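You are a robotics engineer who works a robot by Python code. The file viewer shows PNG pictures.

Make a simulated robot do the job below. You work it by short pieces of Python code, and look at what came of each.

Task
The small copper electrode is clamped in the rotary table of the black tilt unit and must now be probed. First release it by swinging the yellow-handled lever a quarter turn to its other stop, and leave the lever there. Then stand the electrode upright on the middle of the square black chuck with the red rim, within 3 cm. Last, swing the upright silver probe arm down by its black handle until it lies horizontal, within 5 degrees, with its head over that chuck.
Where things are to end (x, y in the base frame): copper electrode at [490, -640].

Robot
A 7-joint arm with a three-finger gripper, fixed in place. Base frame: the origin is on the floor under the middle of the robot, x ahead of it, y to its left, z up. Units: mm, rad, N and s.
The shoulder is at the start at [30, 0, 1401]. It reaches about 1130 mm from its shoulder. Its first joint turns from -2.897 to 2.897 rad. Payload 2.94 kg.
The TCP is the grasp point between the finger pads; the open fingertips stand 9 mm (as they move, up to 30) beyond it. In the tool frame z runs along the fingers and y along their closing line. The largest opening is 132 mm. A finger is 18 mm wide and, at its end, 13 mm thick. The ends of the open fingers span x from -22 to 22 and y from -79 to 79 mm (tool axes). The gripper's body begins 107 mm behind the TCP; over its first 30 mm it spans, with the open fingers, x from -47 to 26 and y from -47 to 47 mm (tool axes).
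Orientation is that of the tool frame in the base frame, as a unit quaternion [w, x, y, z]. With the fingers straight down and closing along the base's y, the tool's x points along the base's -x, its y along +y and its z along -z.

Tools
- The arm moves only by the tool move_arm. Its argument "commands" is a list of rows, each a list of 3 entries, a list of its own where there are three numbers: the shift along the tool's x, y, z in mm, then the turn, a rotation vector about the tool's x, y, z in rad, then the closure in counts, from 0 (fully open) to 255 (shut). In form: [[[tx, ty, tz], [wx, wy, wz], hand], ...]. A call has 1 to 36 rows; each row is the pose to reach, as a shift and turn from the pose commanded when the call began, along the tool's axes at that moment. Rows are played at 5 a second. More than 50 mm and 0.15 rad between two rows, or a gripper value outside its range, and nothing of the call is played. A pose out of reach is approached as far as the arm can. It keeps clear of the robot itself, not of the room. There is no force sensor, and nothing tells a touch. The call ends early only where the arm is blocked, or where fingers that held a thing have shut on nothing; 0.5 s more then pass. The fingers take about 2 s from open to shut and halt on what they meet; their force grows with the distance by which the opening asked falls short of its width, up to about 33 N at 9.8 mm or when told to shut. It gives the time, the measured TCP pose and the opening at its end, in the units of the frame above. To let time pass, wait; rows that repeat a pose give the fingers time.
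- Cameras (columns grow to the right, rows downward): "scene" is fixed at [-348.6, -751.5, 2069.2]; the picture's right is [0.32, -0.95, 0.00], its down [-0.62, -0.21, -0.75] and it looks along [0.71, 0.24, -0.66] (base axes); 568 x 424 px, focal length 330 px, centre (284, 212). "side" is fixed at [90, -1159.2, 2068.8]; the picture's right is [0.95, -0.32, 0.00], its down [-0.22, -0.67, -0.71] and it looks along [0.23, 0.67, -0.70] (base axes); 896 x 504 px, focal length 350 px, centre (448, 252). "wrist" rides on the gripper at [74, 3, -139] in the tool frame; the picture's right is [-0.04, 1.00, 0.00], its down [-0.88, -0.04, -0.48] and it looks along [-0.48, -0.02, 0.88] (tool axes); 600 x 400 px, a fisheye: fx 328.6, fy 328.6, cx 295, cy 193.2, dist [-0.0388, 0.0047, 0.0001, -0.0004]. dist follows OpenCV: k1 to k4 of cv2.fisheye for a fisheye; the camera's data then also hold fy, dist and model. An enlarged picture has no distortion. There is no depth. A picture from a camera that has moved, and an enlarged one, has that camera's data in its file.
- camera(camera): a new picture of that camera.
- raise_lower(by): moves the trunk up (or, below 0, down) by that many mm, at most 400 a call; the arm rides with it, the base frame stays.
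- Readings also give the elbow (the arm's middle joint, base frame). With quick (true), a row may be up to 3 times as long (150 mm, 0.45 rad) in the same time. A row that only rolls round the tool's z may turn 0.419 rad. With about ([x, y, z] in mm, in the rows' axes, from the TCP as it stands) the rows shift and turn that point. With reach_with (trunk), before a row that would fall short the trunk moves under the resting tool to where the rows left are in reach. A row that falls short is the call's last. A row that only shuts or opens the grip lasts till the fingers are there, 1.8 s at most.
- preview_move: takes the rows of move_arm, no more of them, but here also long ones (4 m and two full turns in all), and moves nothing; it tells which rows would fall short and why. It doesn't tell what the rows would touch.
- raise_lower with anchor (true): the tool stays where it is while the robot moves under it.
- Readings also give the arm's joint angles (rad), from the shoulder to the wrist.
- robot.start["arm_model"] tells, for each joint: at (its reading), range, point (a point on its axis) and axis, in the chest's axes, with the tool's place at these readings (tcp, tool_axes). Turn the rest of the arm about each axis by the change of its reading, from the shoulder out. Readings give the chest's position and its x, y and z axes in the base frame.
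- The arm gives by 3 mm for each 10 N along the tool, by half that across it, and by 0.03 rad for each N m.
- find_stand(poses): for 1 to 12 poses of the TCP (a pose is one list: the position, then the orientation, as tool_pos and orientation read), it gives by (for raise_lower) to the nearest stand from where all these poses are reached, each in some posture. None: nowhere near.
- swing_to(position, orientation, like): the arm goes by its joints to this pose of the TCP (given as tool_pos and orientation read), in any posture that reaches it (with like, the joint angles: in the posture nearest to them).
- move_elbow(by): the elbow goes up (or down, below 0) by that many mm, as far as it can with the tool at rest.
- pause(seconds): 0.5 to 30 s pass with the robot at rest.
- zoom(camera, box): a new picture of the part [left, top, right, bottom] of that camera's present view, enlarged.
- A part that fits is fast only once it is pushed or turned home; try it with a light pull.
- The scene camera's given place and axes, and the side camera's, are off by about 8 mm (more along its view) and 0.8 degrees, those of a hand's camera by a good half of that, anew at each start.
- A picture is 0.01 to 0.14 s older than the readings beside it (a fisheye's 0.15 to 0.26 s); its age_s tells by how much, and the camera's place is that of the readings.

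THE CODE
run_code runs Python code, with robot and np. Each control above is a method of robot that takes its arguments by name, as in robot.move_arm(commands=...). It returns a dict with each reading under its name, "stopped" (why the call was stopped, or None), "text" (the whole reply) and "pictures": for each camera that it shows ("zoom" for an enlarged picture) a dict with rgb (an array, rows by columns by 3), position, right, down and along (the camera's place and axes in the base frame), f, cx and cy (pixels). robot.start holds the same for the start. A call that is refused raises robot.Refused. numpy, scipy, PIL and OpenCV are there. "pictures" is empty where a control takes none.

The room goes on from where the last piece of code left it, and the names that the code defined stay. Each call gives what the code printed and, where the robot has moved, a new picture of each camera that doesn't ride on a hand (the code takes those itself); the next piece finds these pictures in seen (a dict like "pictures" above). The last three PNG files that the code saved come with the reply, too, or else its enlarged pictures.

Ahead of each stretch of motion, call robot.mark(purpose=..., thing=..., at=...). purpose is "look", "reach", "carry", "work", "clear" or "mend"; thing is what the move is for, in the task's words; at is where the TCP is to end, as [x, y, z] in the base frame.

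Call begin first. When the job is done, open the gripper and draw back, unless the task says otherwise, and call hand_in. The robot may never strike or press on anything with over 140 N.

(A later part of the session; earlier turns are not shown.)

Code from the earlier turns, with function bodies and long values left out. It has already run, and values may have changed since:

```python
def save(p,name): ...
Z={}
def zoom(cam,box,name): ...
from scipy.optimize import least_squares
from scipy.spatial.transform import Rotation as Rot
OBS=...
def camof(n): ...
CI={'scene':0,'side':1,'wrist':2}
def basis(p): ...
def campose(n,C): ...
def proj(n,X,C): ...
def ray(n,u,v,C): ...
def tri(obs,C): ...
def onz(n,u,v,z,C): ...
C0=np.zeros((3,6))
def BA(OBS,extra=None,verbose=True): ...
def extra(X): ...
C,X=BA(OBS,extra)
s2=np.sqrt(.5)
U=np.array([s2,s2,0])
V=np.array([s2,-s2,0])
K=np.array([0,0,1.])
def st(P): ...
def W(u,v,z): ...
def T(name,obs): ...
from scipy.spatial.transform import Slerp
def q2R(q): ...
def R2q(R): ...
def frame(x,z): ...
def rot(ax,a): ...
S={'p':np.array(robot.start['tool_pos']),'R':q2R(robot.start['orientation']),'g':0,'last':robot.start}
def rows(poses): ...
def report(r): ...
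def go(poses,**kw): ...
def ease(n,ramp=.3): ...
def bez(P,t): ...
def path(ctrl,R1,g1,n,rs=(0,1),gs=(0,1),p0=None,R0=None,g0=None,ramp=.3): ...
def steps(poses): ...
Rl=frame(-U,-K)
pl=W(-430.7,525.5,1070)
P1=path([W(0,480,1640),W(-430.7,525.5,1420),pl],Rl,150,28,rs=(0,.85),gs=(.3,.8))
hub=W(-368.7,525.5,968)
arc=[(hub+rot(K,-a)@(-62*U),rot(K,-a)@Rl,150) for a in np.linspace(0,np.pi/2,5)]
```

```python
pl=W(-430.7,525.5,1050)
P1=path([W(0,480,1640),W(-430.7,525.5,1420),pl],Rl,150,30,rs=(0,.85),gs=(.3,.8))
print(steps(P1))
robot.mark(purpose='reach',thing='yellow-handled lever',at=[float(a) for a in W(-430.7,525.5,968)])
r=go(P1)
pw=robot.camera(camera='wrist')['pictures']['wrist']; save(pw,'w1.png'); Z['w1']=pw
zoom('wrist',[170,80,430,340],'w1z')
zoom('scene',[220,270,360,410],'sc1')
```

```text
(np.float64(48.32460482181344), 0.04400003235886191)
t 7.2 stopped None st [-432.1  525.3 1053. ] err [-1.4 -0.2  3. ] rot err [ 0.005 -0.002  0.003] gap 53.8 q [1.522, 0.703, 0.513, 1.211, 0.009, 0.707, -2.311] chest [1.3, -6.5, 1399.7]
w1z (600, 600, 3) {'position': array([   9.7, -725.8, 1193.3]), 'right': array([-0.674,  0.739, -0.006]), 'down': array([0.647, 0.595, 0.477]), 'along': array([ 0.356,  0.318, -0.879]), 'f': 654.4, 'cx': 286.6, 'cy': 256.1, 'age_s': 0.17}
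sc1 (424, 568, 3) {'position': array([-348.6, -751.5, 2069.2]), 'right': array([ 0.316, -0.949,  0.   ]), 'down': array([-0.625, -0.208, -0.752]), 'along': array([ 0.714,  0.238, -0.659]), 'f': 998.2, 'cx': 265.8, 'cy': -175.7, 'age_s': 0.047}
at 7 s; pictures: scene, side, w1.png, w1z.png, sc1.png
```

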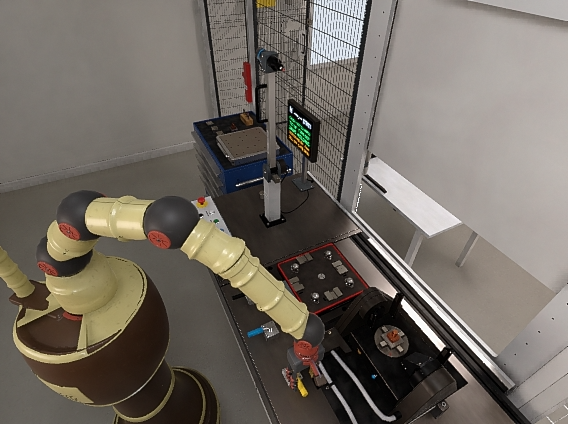

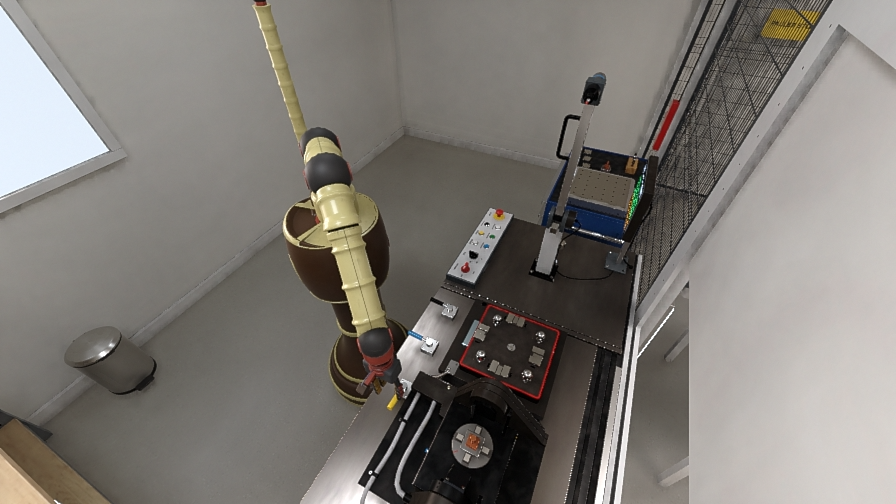

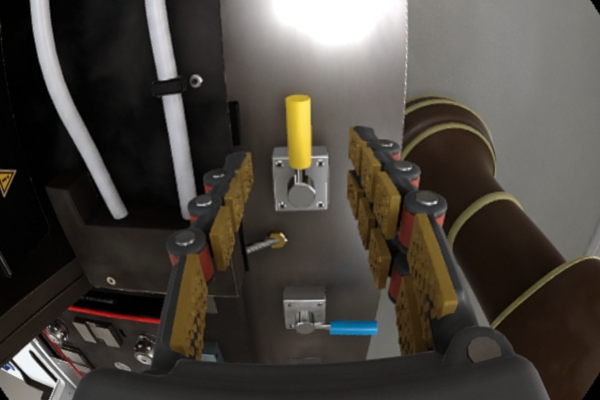

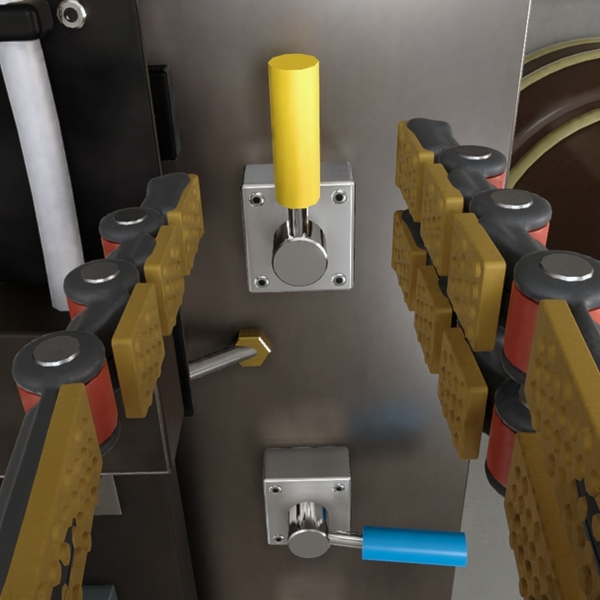

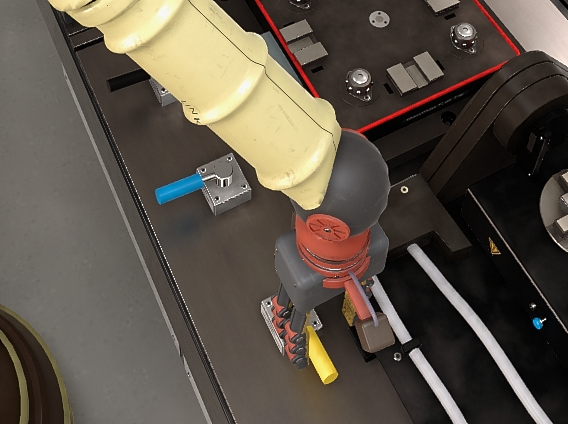

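```python
for k,uv in {'yhub':(300,261),'ys1':(339.5,281),'ys2':(338.5,196),'ys3':(256,198),'ys4':(261,282),'bluehub':(309,544)}.items():
    print(k,proj('w1z',X[k],C),uv); OBS[k].append(('w1z',)+uv)
OBS['eltop'].append(('w_el',150,314))
OBS['brass'].append(('w_el',589,323))
OBS['red1']=[('sc_el',256,335),('si_el',297,321),('w_el',197,234)]
OBS['red2']=[('sc_el',257,312),('si_el',329,310),('w_el',208,252)]
OBS.pop('stop1')
C,X=BA(OBS,extra,verbose=False)
print(C)
for k in X: print(k,st(X[k]).round(1),[float(np.linalg.norm(proj(n,X[k],C)-[u,v]).round(1)) for n,u,v in OBS[k]])
def intool(n,u,v,r,y):
    o,d=ray(n,u,v,C);R=q2R(r['orientation']);p=np.array(r['tool_pos']);o=R.T@(o-p);d=R.T@d
    return o+d*(y-o[1])/d[1]
def intoolx(n,u,v,r,x):
    o,d=ray(n,u,v,C);R=q2R(r['orientation']);p=np.array(r['tool_pos']);o=R.T@(o-p);d=R.T@d
    return o+d*(x-o[0])/d[0]
r1=r
print(intoolx('w1z',400,122,r,22),intoolx('w1z',197,176,r,9),intoolx('w1z',396,180,r,4),intoolx('w1z',204,232,r,-9),intoolx('w1z',394,211,r,-4))
zoom('side',[355,350,425,420],'si1')
```

```text
yhub [293.349 269.811] (300, 261)
ys1 [333.47  286.676] (339.5, 281)
ys2 [333.354 204.668] (338.5, 196)
ys3 [251.118 206.003] (256, 198)
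ys4 [256.769 288.012] (261, 282)
bluehub [302.622 549.091] (309, 544)
[[-4.943 -5.909  2.315 -0.01   0.006 -0.004]
 [-1.996  6.823 -3.292  0.001  0.002  0.01 ]
 [-1.504  0.1    0.254 -0.002 -0.001 -0.007]]
chuck [-102.3  799.   981.2] [0.3, 0.3, 0.7]
sA [ -22.4  718.2 1005.8] [1.0, 1.0, 2.4]
sB [ -22.6  878.  1005.7] [0.6, 0.8, 2.3]
sC [-182.   878.  1005.6] [0.3, 1.2, 3.0]
sD [-180.9  718.7 1006. ] [1.1, 0.2, 0.7]
bluehub [-191.8  524.6  950.4] [0.8, 2.3, 0.7, 0.7]
blackhub [-21.7 524.2 950.8] [0.8, 1.3, 0.4]
hole [ 50.5 638.8 950.4] [0.3, 0.5, 0.5]
pl_screw [-229.9  648.7  954.1] [0.2, 0.1, 0.3]
brass [-345.   677.  1031.6] [0.4, 0.4, 0.5, 0.1]
yhub [-371.5  524.   950.7] [0.6, 0.3, 0.6]
yend [-456.8  524.5  956.7] [0.7, 0.5]
ys1 [-351.2  506.2  932.9] [0.9, 0.4, 0.9]
ys2 [-392.5  506.2  931.6] [0.3, 0.7, 0.6]
ys3 [-392.9  542.1  931.6] [0.1, 0.3, 0.4]
ys4 [-350.6  542.2  931.2] [0.5, 0.7, 0.9]
eltop [-480.3  808.8 1152.6] [0.6, 0.7, 1.2]
cu1 [-465.9  795.3 1125.3] [0.2, 0.2]
cu2 [-494.1  795.3 1128.6] [0.1, 0.1]
cu3 [-493.1  822.8 1127.6] [0.4, 0.3]
h1 [-456.1  785.  1112.9] [1.0, 0.7]
h2 [-504.1  785.1 1113.5] [1.6, 1.0]
h3 [-504.1  833.3 1113.2] [0.4, 0.3]
h4 [-455.7  833.1 1112.9] [0.9, 0.5]
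b1 [406.  755.3 925.6] [0.2, 0.7, 0.6]
b2 [328.2 756.  925.3] [0.2, 0.8, 0.5]
b3 [327.9 841.8 925.4] [0.4, 0.4, 0.5]
m1 [ 603.6 1049.7  922.1] [0.6, 0.3, 0.3]
m2 [ 508.2 1049.9  922.1] [1.1, 0.7, 0.6]
m3 [ 510.2 1116.9  920. ] [0.3, 0.2]
pin [ 367.5  764.  1220.3] [1.4, 1.5, 2.9]
ruby [ 255.2  800.3 1689.7] [0.5, 0.4]
hcornerT [ 362.9  743.7 1600.3] [0.9, 0.7]
hcornerB [ 369.2  744.5 1459.4] [0.2, 0.1]
hrootT [ 368.4  785.7 1600.1] [1.0, 0.7]
hrootB [ 369.5  784.3 1459.6] [0.8, 1.4, 1.0]
red1 [-515.9  773.3 1099. ] [0.2, 0.1, 0.4]
red2 [-508.6  780.7 1098.5] [1.1, 0.7, 0.6]
[22.    29.672 27.348] [  9.    -24.963  26.742] [ 4.    30.009 31.637] [ -9.    -25.019  28.709] [-4.    29.32  28.287]
si1 (504, 896, 3) {'position': array([   90. , -1159.2,  2068.8]), 'right': array([ 0.948, -0.318,  0.   ]), 'down': array([-0.223, -0.666, -0.712]), 'along': array([ 0.226,  0.675, -0.703]), 'f': 2517.6, 'cx': 865.6, 'cy': -705.6, 'age_s': 0.044}
at 7 s; pictures: si1.png
```

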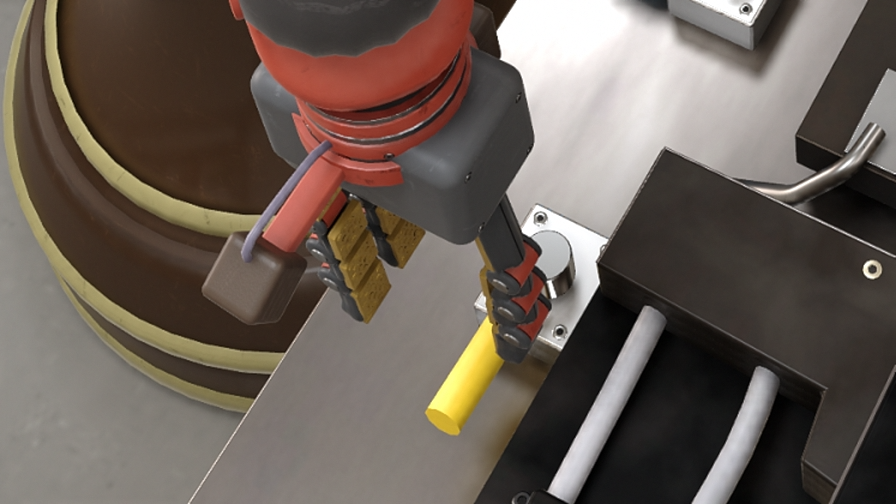

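```python
TOOLOBS=[] # (picture, reading, name of tip z unknown, tool x, tool y, u, v)
def BA2(OBS,TOOLOBS,x0=None):
    names=list(OBS); X0=np.array([tri(OBS[k],C) for k in names])
    wn=sorted({tuple(np.round(Z[n]['position'])) for k in names for n,_,_ in OBS[k] if camof(n)=='wrist'})
    nt=len(TOOLOBS)
    def res(x):
        Cc=x[:18].reshape(3,6);D=x[18:18+6*len(wn)].reshape(-1,6);tz=x[18+6*len(wn):18+6*len(wn)+nt];Xx=x[18+6*len(wn)+nt:].reshape(-1,3);r=[]
        cache={}
        def pj(n,P,noise=True):
            if (n,noise) not in cache:
                C2=Cc.copy()
                if camof(n)=='wrist' and noise: C2[2]+=D[wn.index(tuple(np.round(Z[n]['position'])))]
                cache[n,noise]=campose(n,C2)
            o,B=cache[n,noise];q=B.T@(P-o);p=Z[n]
            return np.array([p['cx']+p['f']*q[0]/q[2],p['cy']+p['f']*q[1]/q[2]])
        for k,Xi in zip(names,Xx):
            for n,u,v in OBS[k]: r+=list((pj(n,Xi)-[u,v])/1.2)
        for (n,rd,tx,ty,u,v),z in zip(TOOLOBS,tz):
            r+=list((pj(n,np.array(rd['tool_pos'])+q2R(rd['orientation'])@[tx,ty,z],False)-[u,v])/1.5)+[(z-28.5)/2]
        for i,s in enumerate([1,1,.55]):
            r+=list(Cc[i,:3]/(np.array([5,5,8])*s))+list(Cc[i,3:]/(0.009*s))
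        r+=list((D/np.array([.5,.5,.5,.002,.002,.002])).ravel())
        r+=list(extra(dict(zip(names,Xx))))
        return np.array(r)
    s=least_squares(res,np.r_[C.ravel(),np.zeros(6*len(wn)),np.full(nt,28.5),X0.ravel()],loss='soft_l1',f_scale=2,x_scale='jac')
    print('pose noise',s.x[18:18+6*len(wn)].reshape(-1,6),'tips',s.x[18+6*len(wn):18+6*len(wn)+nt])
    return s.x[:18].reshape(3,6),dict(zip(names,s.x[18+6*len(wn)+nt:].reshape(-1,3)))
TOOLOBS=[('w1z',r1,22,26.9,400,122),('w1z',r1,9,-26.9,197,176),('w1z',r1,-9,-26.9,204,232),('w1z',r1,-4,26.9,394,211)]
C,X=BA2(OBS,TOOLOBS);print(C)
for k in ['yhub','yend','ys1','ys2','ys3','ys4','chuck','eltop','h1','h3','pin','ruby']: print(k,st(X[k]).round(1),[float(np.linalg.norm(proj(n,X[k],C)-[u,v]).round(1)) for n,u,v in OBS[k]])
```

```text
pose noise [[-0.037  0.007  0.02  -0.    -0.     0.   ]
 [ 0.001 -0.022 -0.044 -0.     0.    -0.001]] tips [27.419 27.539 29.323 28.907]
[[-4.771 -5.562  4.995 -0.01   0.007 -0.005]
 [-1.111  7.64  -1.765  0.001  0.003  0.009]
 [-3.619 -0.416  2.537 -0.002 -0.001 -0.006]]
yhub [-371.3  526.4  949.6] [0.6, 0.3, 0.9]
yend [-456.6  526.8  955.6] [0.7, 0.5]
ys1 [-351.   508.7  931.8] [0.9, 0.4, 1.0]
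ys2 [-392.3  508.7  930.5] [0.3, 0.6, 0.4]
ys3 [-392.7  544.5  930.5] [0.1, 0.2, 0.3]
ys4 [-350.6  544.6  930.3] [0.5, 2.1, 0.5]
chuck [-102.6  801.2  980.4] [0.3, 0.3, 0.3]
eltop [-480.1  810.6 1151.7] [0.6, 0.8, 0.9]
h1 [-455.9  787.  1112.1] [1.0, 0.6]
h3 [-504.   835.2 1112.5] [0.4, 0.3]
pin [ 366.6  766.2 1219.1] [1.4, 0.7, 2.8]
ruby [ 255.   802.  1687.8] [0.5, 0.3]
at 7 s; pictures: none, as the robot has not moved
```

```python
def rebase():
    r=S['last']; S['p']=np.array(r['tool_pos']); S['R']=q2R(r['orientation'])
rebase()
hub=W(-371.5,526.6,967)
pg=hub-62*U
P=path([pg],Rl,170,6)+[(pg,Rl,255)]
r=go(P)
zoom('wrist',[170,60,430,320],'w2z')
```

```text
t 9.8 stopped None st [-432.2  525.8  962. ] err [ 1.3 -0.8 -5. ] rot err [-0.009 -0.004 -0.003] gap 17.0 q [1.518, 0.867, 0.527, 1.115, -0.003, 0.637, -2.304] chest [0.9, -6.3, 1399.7]
w2z (600, 600, 3) {'position': array([  11.4, -728.9, 1100.9]), 'right': array([-0.678,  0.735,  0.009]), 'down': array([0.648, 0.592, 0.479]), 'along': array([ 0.346,  0.331, -0.878]), 'f': 663.9, 'cx': 286.8, 'cy': 308.2, 'age_s': 0.181}
at 10 s; pictures: scene, side, w2z.png
```

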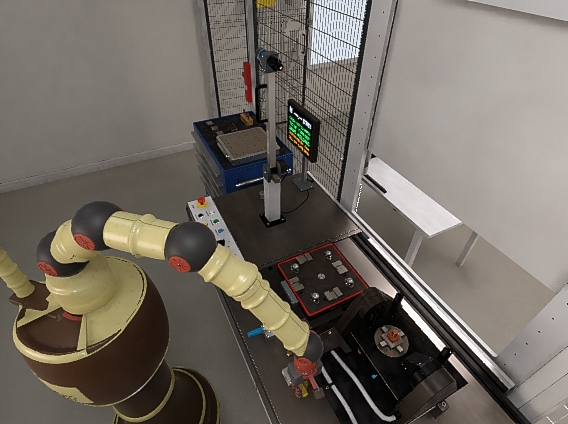

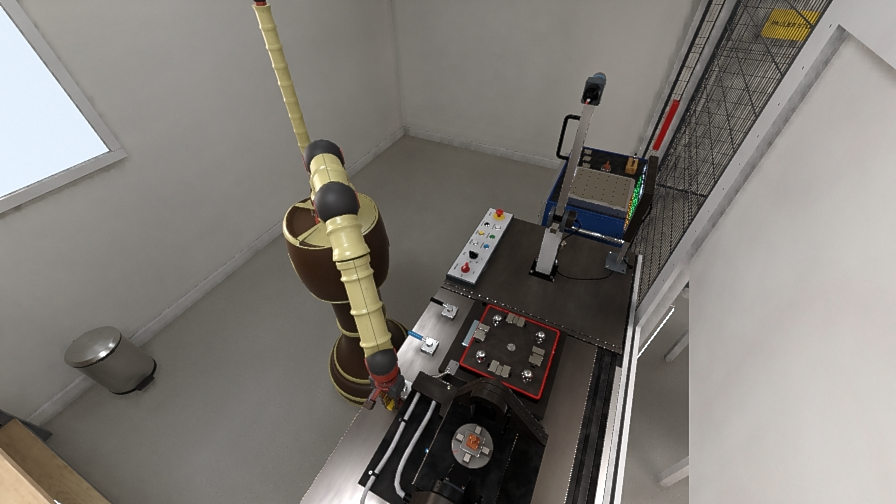

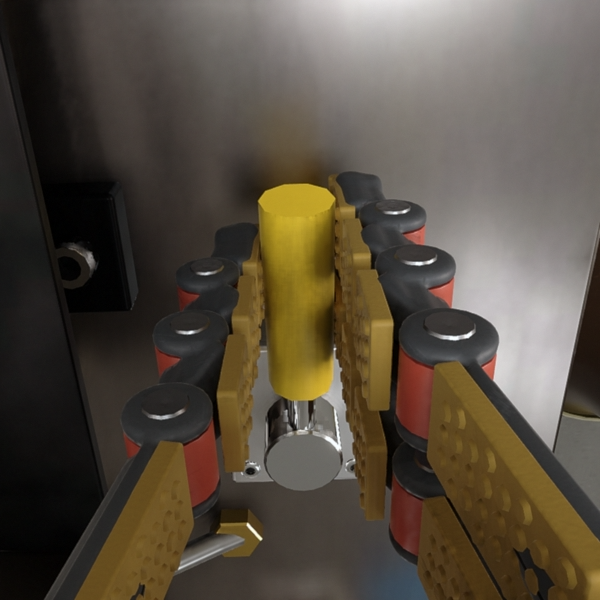

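```python
r2=r
# restore the truly commanded pose (the last call was relative to the commanded, not the measured pose)
Rm=q2R(r1['orientation']);pm=np.array(r1['tool_pos'])
S['p']=pl+Rl@(Rm.T@(pg-pm)); S['R']=Rl@Rm.T@Rl
print(st(S['p']))
hub=W(-371.5,526.4,S['p'][2]); d0=S['p']-hub; R0=S['R'].copy()
arc=[(hub+rot(K,-a)@d0,rot(K,-a)@R0,255) for a in ease(16,.25)*np.radians(90.5)]
print(steps(arc))
robot.mark(purpose='work',thing='yellow-handled lever',at=[float(a) for a in arc[-1][0]])
r=go(arc); r3=r
zoom('wrist',[170,60,430,320],'w3z')
zoom('scene',[275,95,335,165],'sc_disp2')
zoom('side',[430,412,515,475],'si_el2')
```

```text
[-432.27   526.345  963.998]
(np.float64(7.993184085494102), 0.13162691442123922)
t 13.3 stopped None st [-370.6  462.9  961.9] err [ 0.3 -2.7 -2.1] rot err [-0.001  0.003 -0.005] gap 17.0 q [1.511, 0.682, 0.654, 1.347, 0.003, 0.463, -0.73] chest [-0.3, -4.5, 1399.0]
w3z (600, 600, 3) {'position': array([  15.1, -536.8, 1101.7]), 'right': array([0.736, 0.678, 0.007]), 'down': array([ 0.595, -0.651,  0.471]), 'along': array([ 0.324, -0.342, -0.882]), 'f': 663.9, 'cx': 286.8, 'cy': 308.2, 'age_s': 0.186}
sc_disp2 (424, 568, 3) {'position': array([-348.6, -751.5, 2069.2]), 'right': array([ 0.316, -0.949,  0.   ]), 'down': array([-0.625, -0.208, -0.752]), 'along': array([ 0.714,  0.238, -0.659]), 'f': 1996.3, 'cx': 156.8, 'cy': 708.7, 'age_s': 0.029}
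si_el2 (504, 896, 3) {'position': array([   90. , -1159.2,  2068.8]), 'right': array([ 0.948, -0.318,  0.   ]), 'down': array([-0.223, -0.666, -0.712]), 'along': array([ 0.226,  0.675, -0.703]), 'f': 2797.3, 'cx': 252.0, 'cy': -1280.0, 'age_s': 0.026}
at 13 s; pictures: scene, side, w3z.png, sc_disp2.png, si_el2.png
```

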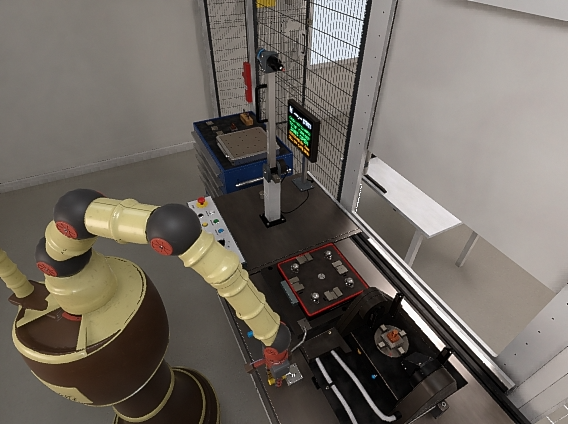

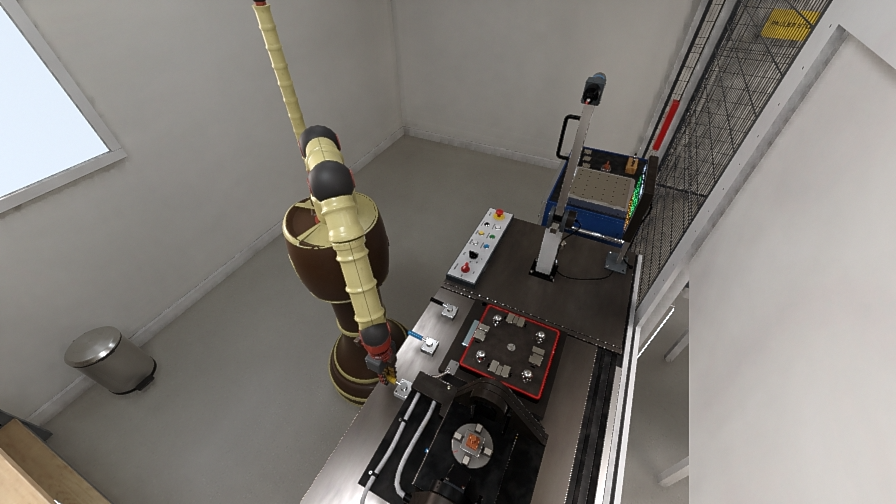

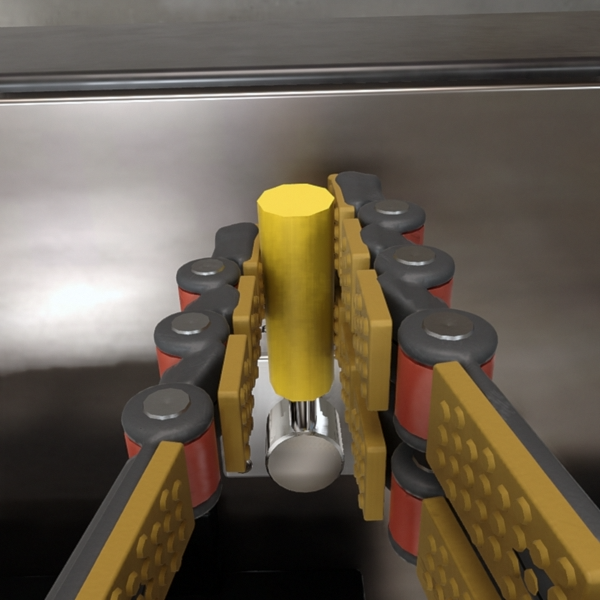

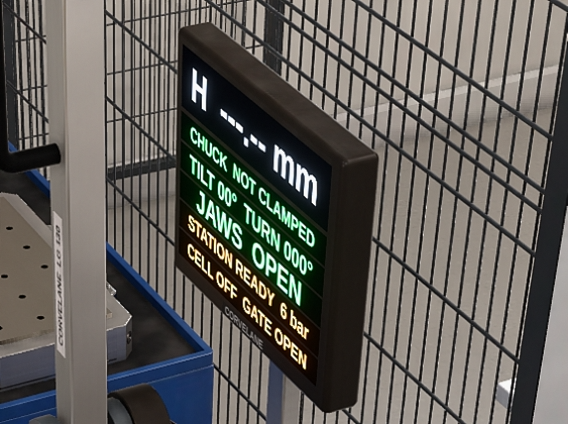

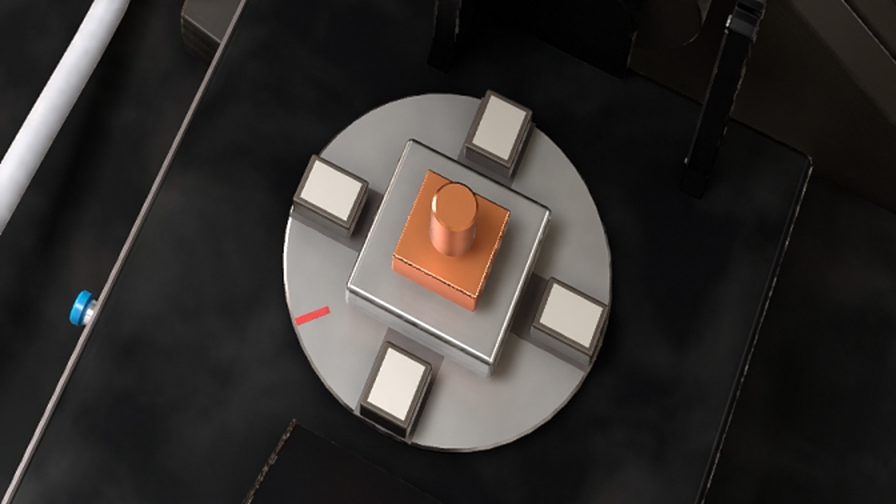

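```python
AM=robot.start['arm_model']
def fk(q,chest=None,axes=None,full=False):
    chest=np.array(S['last']['chest position']) if chest is None else chest
    A=np.array(S['last']['chest axes']).T if axes is None else axes
    R=np.eye(3);t=np.zeros(3);pts=[]
    for i in range(7):
        p=np.array(AM['point'][i]);a=np.array(AM['axis'][i]);a=a/np.linalg.norm(a)
        pts.append(chest+A@(R@p+t))
        Ri=rot(a,q[i]-AM['at'][i]); t=R@(p-Ri@p)+t; R=R@Ri
    P=chest+A@(R@np.array(AM['tcp'])+t); RR=A@R@np.array(AM['tool_axes']).T
    return (P,RR,pts) if full else (P,RR)
print(fk(r['joint angles'],full=True),r['tool_pos'])
def Re(a,yaw=0):
    a=np.radians(a); return rot(K,np.radians(yaw))@frame(-V,np.sin(a)*V-np.cos(a)*K)
for a,yaw in [(0,0),(10,0),(14,0),(16,0),(18,0),(20,0),(22,0),(12,-30),(14,-30),(16,-30)]:
    R=Re(a,yaw); tip=W(-480,810.6,1125); p=tip-29*R[:,2]
    pv=robot.preview_move(commands=rows([(W(-371,465,1150),S['R'],150),(p+[0,0,70]-40*V,R,150),(p,R,150),(p+[0,0,80],R,150)]))
    print(a,yaw,pv['text'])
print(tri([('sc_el',270,244),('si_el',391,270)],C),tri([('sc_el',261,295),('si_el',346,300)],C))
T('small arm top',[('sc_tilt',203,100),('si_tilt',425,123),('w_el',224,350)])
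T('big arm top',[('sc_tilt',276,41),('si_tilt',562,153),('w_el',116,465)])
T('cover screw',[('sc_tilt',336,246),('si_tilt',328,409)])
T('cover screw2',[('sc_tilt',364,229),('si_tilt',384,441)])
```

```text
(array([  63.038, -589.485,  963.361]), array([[-0.708,  0.706,  0.003],
       [ 0.706,  0.708,  0.008],
       [ 0.004,  0.008, -1.   ]]), [array([  27.018,   -4.581, 1222.1  ]), array([  26.595,   -5.288, 1400.1  ]), array([  34.625, -146.643, 1573.146]), array([  48.188, -373.423, 1583.872]), array([  54.094, -468.608, 1483.511]), array([  62.104, -591.753, 1231.353]), array([  62.405, -591.101, 1161.356])]) [65.3, -589.4, 961.9]
0 0 would fall short: row 2, 3, 4 (row 2: the arm is stretched; short by 40.0 mm and 0.0 rad; no clear posture reaches the last pose from here; with reach_with the robot looks for a place from which the rows are in reach)
10 0 would fall short: row 3, 4 (row 3: the arm is stretched; short by 61.0 mm and 0.0 rad; no clear posture reaches the last pose from here; it does with the tool turned by [-0.367, -0.367, 0.0] rad about the base axes; with reach_with the robot looks for a place from which the rows are in reach)
14 0 would fall short: row 3, 4 (row 3: the arm is stretched; short by 18.0 mm and 0.0 rad; no clear posture reaches the last pose from here; it does with the tool turned by [-0.367, -0.367, 0.0] rad about the base axes; with reach_with the robot looks for a place from which the rows are in reach)
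16 0 would fall short: row 4 (row 4: the arm is stretched; short by 30.0 mm and 0.0 rad; the last pose is in reach with the trunk moved by 50.0 mm; with reach_with the robot looks for a place from which the rows are in reach)
18 0 every row is in reach
20 0 every row is in reach
22 0 every row is in reach
12 -30 would fall short: row 3, 4 (row 3: the arm is stretched; short by 11.0 mm and 0.0 rad; no clear posture reaches the last pose from here; it does with the tool turned by [-0.262, -0.454, 0.07] rad about the base axes; with reach_with the robot looks for a place from which the rows are in reach)
14 -30 every row is in reach
16 -30 every row is in reach
[ 214.657 -912.666 1114.688] [ 199.705 -912.897 1100.872]
small arm top [-414.7  780.4 1178.6] [2.0, 3.8, 3.5]
big arm top [-412.1  867.8 1222.4] [2.7, 6.8, 6.9]
cover screw [-588.1  795.5 1174.3] [0.4, 0.5]
cover screw2 [-587.8  831.2 1172.8] [0.2, 0.3]
at 13 s; pictures: scene, side
```

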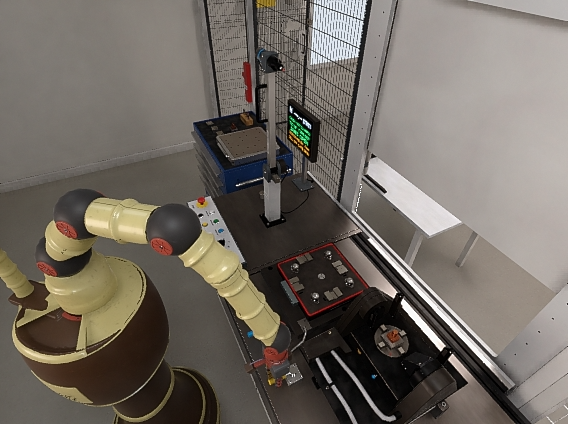

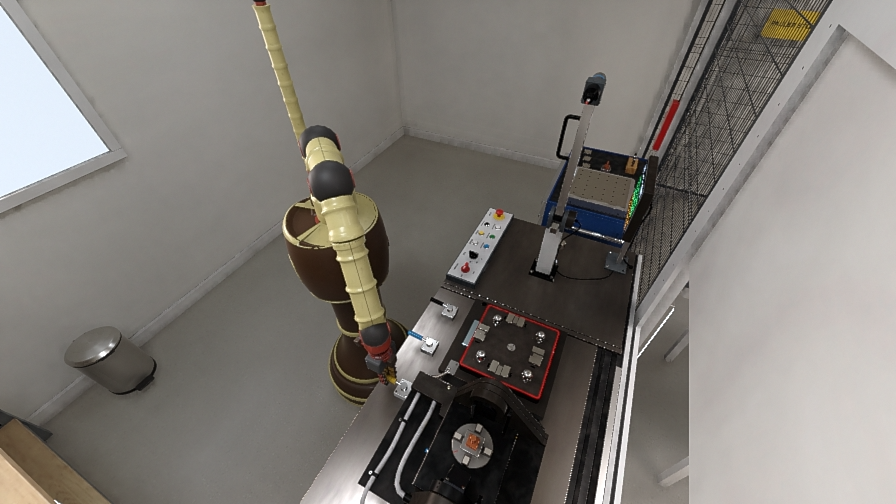

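```python
Rg=Re(19.5)
tip=W(-480,808.6,1121); pgr=tip-29*Rg[:,2]; phov=pgr-55*Rg[:,2]
robot.mark(purpose='clear',thing='yellow-handled lever',at=[float(a) for a in S['p']])
r=go([(S['p'],S['R'],174)])
P=path([W(-371,465,1130),W(-480,560,1270),phov],Rg,174,18,rs=(.15,.8))
print(steps(P))
for p in P: print(st(p[0]).round())
print(robot.preview_move(commands=rows(P))['text'])
robot.mark(purpose='reach',thing='copper electrode',at=[float(a) for a in pgr])
r=go(P); r4=r
zoom('wrist',[190,70,410,290],'w4z')
zoom('scene',[350,280,440,370],'sc4')
zoom('scene',[250,340,330,410],'sc4lev')
```

```text
t 14.5 stopped None st [-370.1  465.4  964.5] err [ 0.8 -0.2  0.5] rot err [ 0.002  0.001 -0.001] gap 41.4 q [1.51, 0.679, 0.653, 1.347, 0.005, 0.464, -0.723] chest [0.7, -7.0, 1400.1]
(np.float64(39.311648621479364), 0.04182735696871465)
[-371.  466.  968.]
[-371.  466.  979.]
[-372.  467.  997.]
[-375.  470. 1022.]
[-381.  476. 1054.]
[-391.  487. 1090.]
[-403.  503. 1123.]
[-416.  524. 1154.]
[-431.  550. 1179.]
[-445.  581. 1199.]
[-457.  616. 1212.]
[-467.  654. 1218.]
[-474.  692. 1218.]
[-478.  724. 1214.]
[-479.  749. 1209.]
[-480.  767. 1204.]
[-480.  777. 1201.]
[-480.  781. 1200.]
every row is in reach
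t 19.0 stopped None st [-480.9  781.4 1200.3] err [-0.9  0.9  0.1] rot err [-0.     0.003  0.002] gap 41.4 q [1.429, 1.077, 0.162, 0.63, 0.241, 1.005, -0.745] chest [1.9, -8.4, 1398.6]
w4z (600, 600, 3) {'position': array([ 131.6, -809. , 1306.9]), 'right': array([0.735, 0.677, 0.016]), 'down': array([ 0.446, -0.501,  0.742]), 'along': array([ 0.51 , -0.538, -0.671]), 'f': 809.5, 'cx': 284.8, 'cy': 339.1, 'age_s': 0.183}
sc4 (424, 568, 3) {'position': array([-348.6, -751.5, 2069.2]), 'right': array([ 0.316, -0.949,  0.   ]), 'down': array([-0.625, -0.208, -0.752]), 'along': array([ 0.714,  0.238, -0.659]), 'f': 1552.7, 'cx': -238.9, 'cy': -320.4, 'age_s': 0.026}
sc4lev (424, 568, 3) {'position': array([-348.6, -751.5, 2069.2]), 'right': array([ 0.316, -0.949,  0.   ]), 'down': array([-0.625, -0.208, -0.752]), 'along': array([ 0.714,  0.238, -0.659]), 'f': 1996.3, 'cx': 247.7, 'cy': -775.3, 'age_s': 0.026}
at 19 s; pictures: scene, side, w4z.png, sc4.png, sc4lev.png
```

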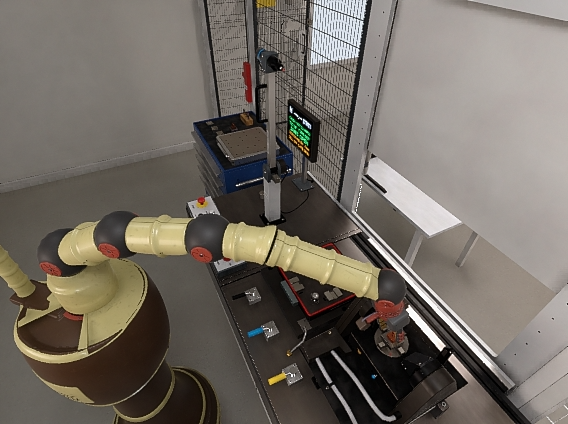

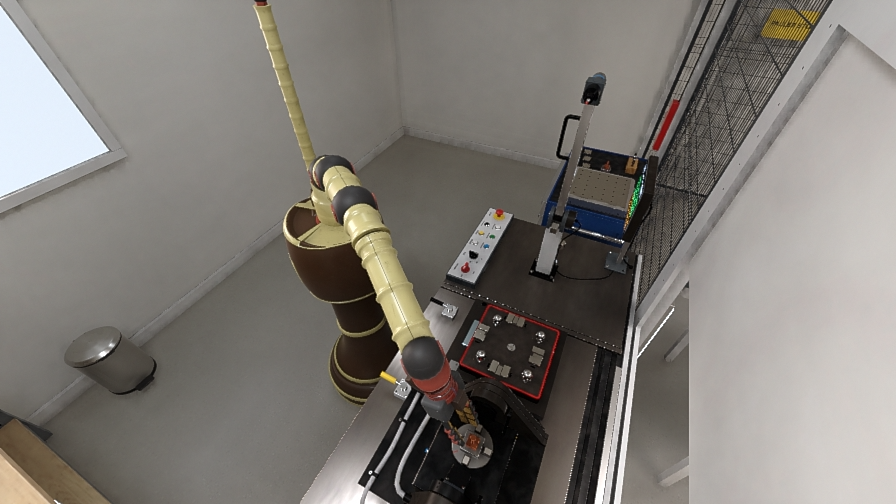

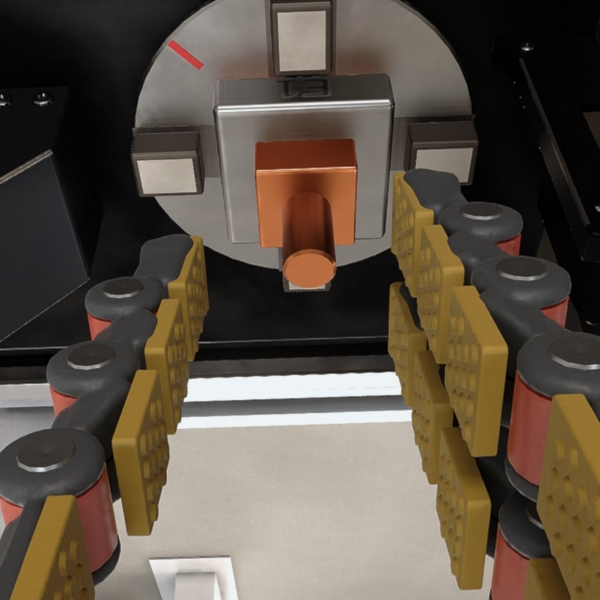

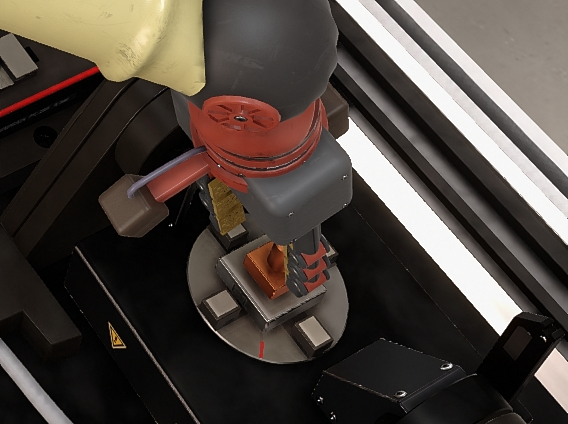

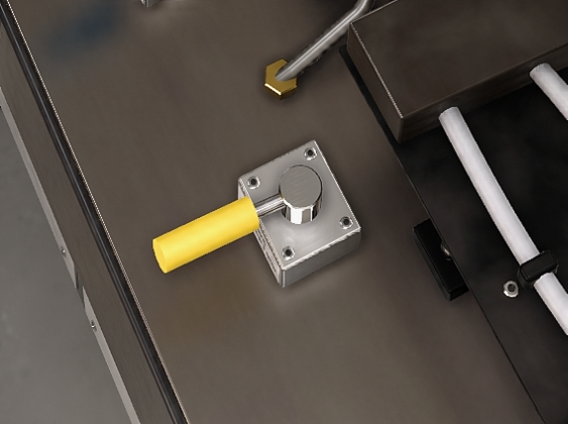

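```python
for k,uv in {'eltop':(309.5,269),'cu1':(357,167),'cu2':(256,169.5),'cu3':(261,247),'h1':(393,105),'h2':(215,109),'h3':(229,241),'h4':(385,237),'red1':(170,42),'red2':(202,66)}.items():
    print(k,proj('w4z',X[k],C),uv); OBS[k].append(('w4z',)+uv)
OBS['yhub'].append(('w2z',303,461)); OBS['yhub'].append(('w3z',305,463))
TOOLOBS+=[('w4z',r4,22,20.7,395,172),('w4z',r4,9,-20.7,201,237),('w4z',r4,-9,-20.7,209,309),('w4z',r4,-4,20.7,389,284)]
C,X=BA2(OBS,TOOLOBS);print(C)
for k in ['yhub','chuck','eltop','cu1','cu2','cu3','h1','h2','h3','h4','red1','red2','pin','ruby']: print(k,st(X[k]).round(1),[float(np.linalg.norm(proj(n,X[k],C)-[u,v]).round(1)) for n,u,v in OBS[k]])
def onv(n,u,v,vv):
    o,d=ray(n,u,v,C); return o+d*(vv-o@V)/(d@V)
print('block bottom',st(onv('w4z',306,140.5,st(X['cu2'])[1])),'holder bottom',st(onv('w4z',250,78,st(X['h2'])[1])))
print('lever end',st(onz('sc4lev',160,257,955.6,C)))
```

```text
eltop [309.705 271.035] (309.5, 269)
cu1 [359.355 162.875] (357, 167)
cu2 [254.502 174.244] (256, 169.5)
cu3 [263.885 249.155] (261, 247)
h1 [393.754 102.454] (393, 105)
h2 [215.677 110.96 ] (215, 109)
h3 [231.139 244.876] (229, 241)
h4 [385.268 238.093] (385, 237)
red1 [170.945  44.582] (170, 42)
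red2 [200.806  67.441] (202, 66)
pose noise [[-0.128 -0.048  0.127  0.001 -0.001  0.001]
 [-0.102  0.434 -0.091 -0.001 -0.     0.   ]
 [-0.186  0.011  0.002 -0.    -0.001  0.   ]
 [-0.219 -0.242  0.022  0.    -0.    -0.001]
 [ 0.101 -0.01  -0.06  -0.     0.001 -0.001]] tips [26.558 27.525 29.007 27.871 29.381 28.249 28.959 29.335]
[[-5.407 -7.274  3.422 -0.011  0.006 -0.005]
 [-0.18   6.091 -2.762  0.     0.001  0.009]
 [-2.517  0.077  1.304 -0.002 -0.    -0.007]]
yhub [-370.5  525.1  948.2] [1.0, 0.3, 1.1, 3.3, 1.3]
chuck [-101.1  800.5  979.4] [0.3, 0.2, 1.0]
eltop [-479.1  810.4 1151. ] [0.3, 1.1, 2.1, 2.2]
cu1 [-465.4  796.9 1125.7] [2.3, 0.2, 2.9]
cu2 [-492.7  796.9 1126. ] [1.4, 0.5, 1.9]
cu3 [-492.4  824.3 1126.4] [0.0, 1.1, 0.7]
h1 [-455.1  786.9 1112. ] [2.2, 0.2, 3.4]
h2 [-503.2  786.6 1112.2] [1.6, 0.7, 1.5]
h3 [-503.3  834.8 1111.6] [1.1, 0.6, 0.3]
h4 [-454.6  834.7 1111.5] [1.1, 0.4, 2.2]
red1 [-515.   774.8 1097.1] [0.5, 0.4, 1.9, 1.0]
red2 [-507.5  782.3 1096.7] [0.8, 0.5, 3.1, 2.5]
pin [ 368.7  765.  1218.9] [1.4, 1.5, 2.8]
ruby [ 257.3  801.3 1688.4] [0.4, 0.3]
block bottom [-478.411  796.943 1113.753] holder bottom [-493.661  786.564 1097.447]
lever end [-372.33   440.419  955.6  ]
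at 19 s; pictures: none, as the robot has not moved
```

```python
tip=W(-478.6,808.6,1120.8); pgr=tip-29*Rg[:,2]
r=go(path([pgr],Rg,178,7,ramp=.4)); r5=r
zoom('wrist',[200,80,400,280],'w5z')
zoom('side',[430,400,515,475],'si5')
zoom('scene',[362,310,426,368],'sc5')
```

```text
t 20.8 stopped None st [-481.5  799.9 1149.6] err [-2.9  1.   1.5] rot err [-0.     0.003  0.002] gap 38.9 q [1.415, 1.222, 0.119, 0.524, 0.236, 1.007, -0.73] chest [2.0, -8.2, 1398.6]
w5z (600, 600, 3) {'position': array([ 147.2, -821.4, 1256. ]), 'right': array([0.736, 0.677, 0.017]), 'down': array([ 0.446, -0.503,  0.74 ]), 'along': array([ 0.509, -0.537, -0.672]), 'f': 906.2, 'cx': 283.6, 'cy': 342.3, 'age_s': 0.177}
si5 (504, 896, 3) {'position': array([   90. , -1159.2,  2068.8]), 'right': array([ 0.948, -0.318,  0.   ]), 'down': array([-0.223, -0.666, -0.712]), 'along': array([ 0.226,  0.675, -0.703]), 'f': 2349.7, 'cx': 283.4, 'cy': -994.6, 'age_s': 0.017}
sc5 (424, 568, 3) {'position': array([-348.6, -751.5, 2069.2]), 'right': array([ 0.316, -0.949,  0.   ]), 'down': array([-0.625, -0.208, -0.752]), 'along': array([ 0.714,  0.238, -0.659]), 'f': 2409.3, 'cx': -520.1, 'cy': -716.4, 'age_s': 0.019}
at 21 s; pictures: scene, side, w5z.png, si5.png, sc5.png
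```

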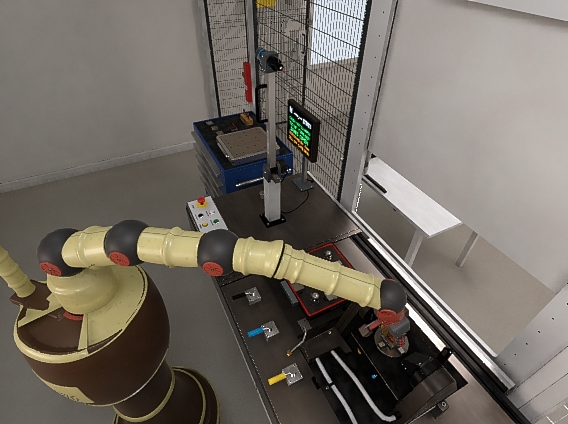

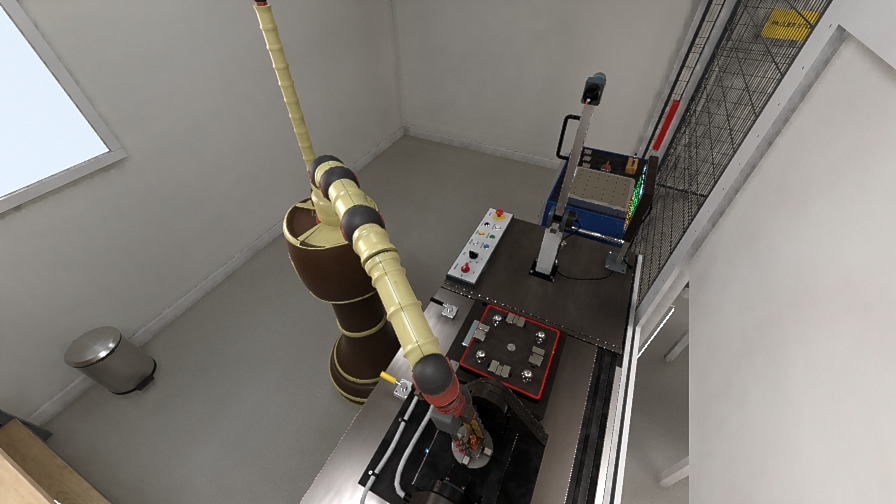

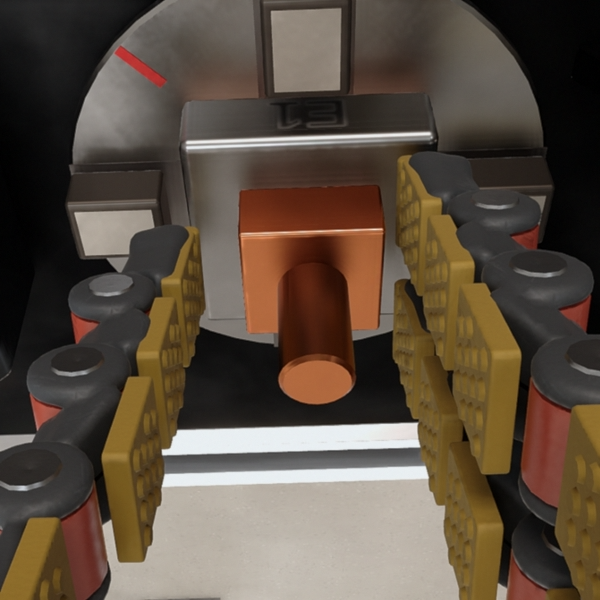

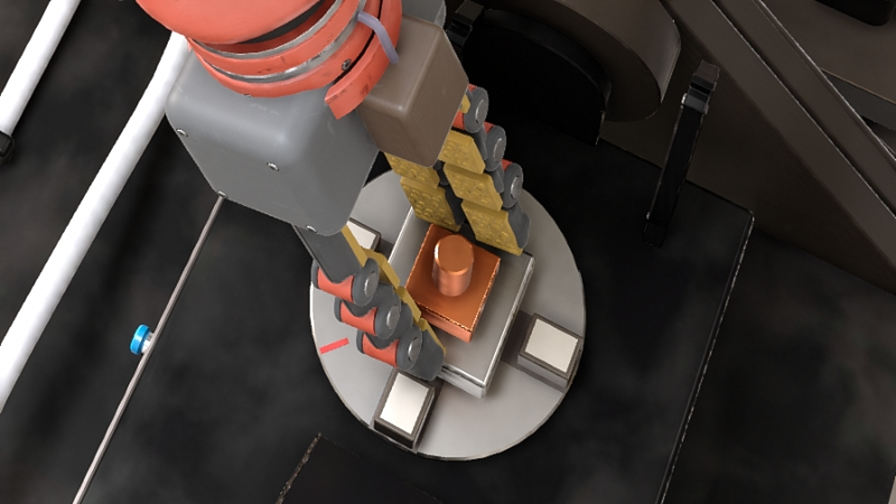

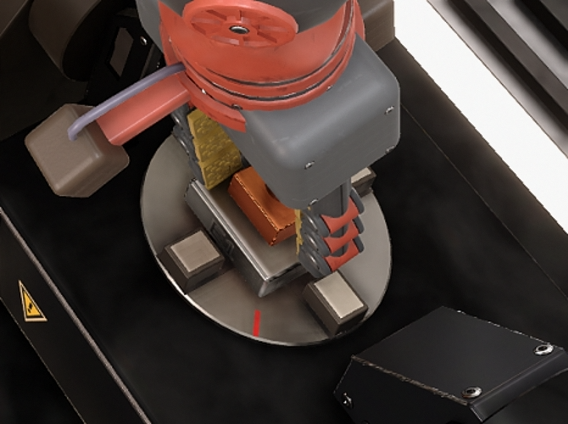

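```python
def onu(n,u,v,uu):
    o,d=ray(n,u,v,C); return o+d*(uu-o@U)/(d@U)
for k,uv in {'eltop':(317,382),'cu1':(385,230),'cu2':(239,233),'cu3':(248,333),'h1':(438,137),'h2':(181,146)}.items():
    print(k,proj('w5z',X[k],C),uv)
T('low corner',[('w5z',398,157),('sc5',208,189)])
T('high corner',[('w5z',397,352),('si5',519,255)])
T('high inner corner',[('w5z',395,282),('si5',475,236)])
print(st(onu('w5z',398,157,-481.5+19.5)),st(onu('sc5',208,189,-462)))
R=q2R(r['orientation']);p=np.array(r['tool_pos'])
for c in [(22,19.5,28.7),(4,19.5,28.7),(-4,19.5,28.7),(-22,19.5,28.7),(9,-19.5,28.7),(-9,-19.5,28.7)]:
    P_=p+R@c; print(c,st(P_),proj('w5z',P_,C),proj('sc5',P_,C),proj('si5',P_,C))
```

```text
eltop [303.194 377.757] (317, 382)
cu1 [371.882 224.702] (385, 230)
cu2 [225.803 230.796] (239, 233)
cu3 [238.004 331.758] (248, 333)
h1 [422.991 134.24 ] (438, 137)
h2 [167.777 142.91 ] (181, 146)
low corner [-460.   791.7 1111.3] [4.2, 2.0]
high corner [-460.4  830.5 1127.4] [6.9, 4.2]
high inner corner [-461.   813.1 1124.2] [4.7, 2.7]
[-462.     778.647 1129.918] [-462.     788.855 1115.376]
(22, 19.5, 28.7) [-461.995  788.648 1115.252] [387.476 153.572] [207.54  189.343] [414.384 213.907]
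(4, 19.5, 28.7) [-462.031  805.634 1121.206] [385.762 242.96 ] [242.442 165.423] [456.404 229.633]
(-4, 19.5, 28.7) [-462.047  813.184 1123.852] [385.052 279.98 ] [257.915 154.819] [475.374 236.733]
(-22, 19.5, 28.7) [-462.083  830.171 1129.806] [383.558 357.852] [292.642 131.019] [518.738 252.963]
(9, -19.5, 28.7) [-501.02   800.843 1119.525] [185.894 225.685] [294.982 252.29 ] [402.209 328.07 ]
(-9, -19.5, 28.7) [-501.057  817.829 1125.479] [193.598 308.381] [330.595 227.664] [445.663 345.673]
at 21 s; pictures: none, as the robot has not moved
```

```python
pg2=S['p']+W(2.7,-0.7,-1.5)
r=go([(pg2,Rg,178),(pg2,Rg,255)]); r6=r
zoom('wrist',[200,80,400,280],'w6z')
zoom('side',[430,400,515,475],'si6')
zoom('scene',[362,310,426,368],'sc6')
```

```text
t 21.9 stopped None st [-477.5  798.8 1149.1] err [-1.6  0.6  2.5] rot err [-0.005  0.003  0.002] gap 28.0 q [1.414, 1.213, 0.124, 0.534, 0.236, 1.004, -0.728] chest [2.5, -7.9, 1399.8]
w6z (600, 600, 3) {'position': array([ 148.9, -819.8, 1255.5]), 'right': array([0.736, 0.677, 0.017]), 'down': array([ 0.447, -0.504,  0.739]), 'along': array([ 0.508, -0.536, -0.674]), 'f': 906.2, 'cx': 283.6, 'cy': 342.3, 'age_s': 0.173}
si6 (504, 896, 3) {'position': array([   90. , -1159.2,  2068.8]), 'right': array([ 0.948, -0.318,  0.   ]), 'down': array([-0.223, -0.666, -0.712]), 'along': array([ 0.226,  0.675, -0.703]), 'f': 2349.7, 'cx': 283.4, 'cy': -994.6, 'age_s': 0.046}
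sc6 (424, 568, 3) {'position': array([-348.6, -751.5, 2069.2]), 'right': array([ 0.316, -0.949,  0.   ]), 'down': array([-0.625, -0.208, -0.752]), 'along': array([ 0.714,  0.238, -0.659]), 'f': 2409.3, 'cx': -520.1, 'cy': -716.4, 'age_s': 0.016}
at 22 s; pictures: scene, side, w6z.png, si6.png, sc6.png
```

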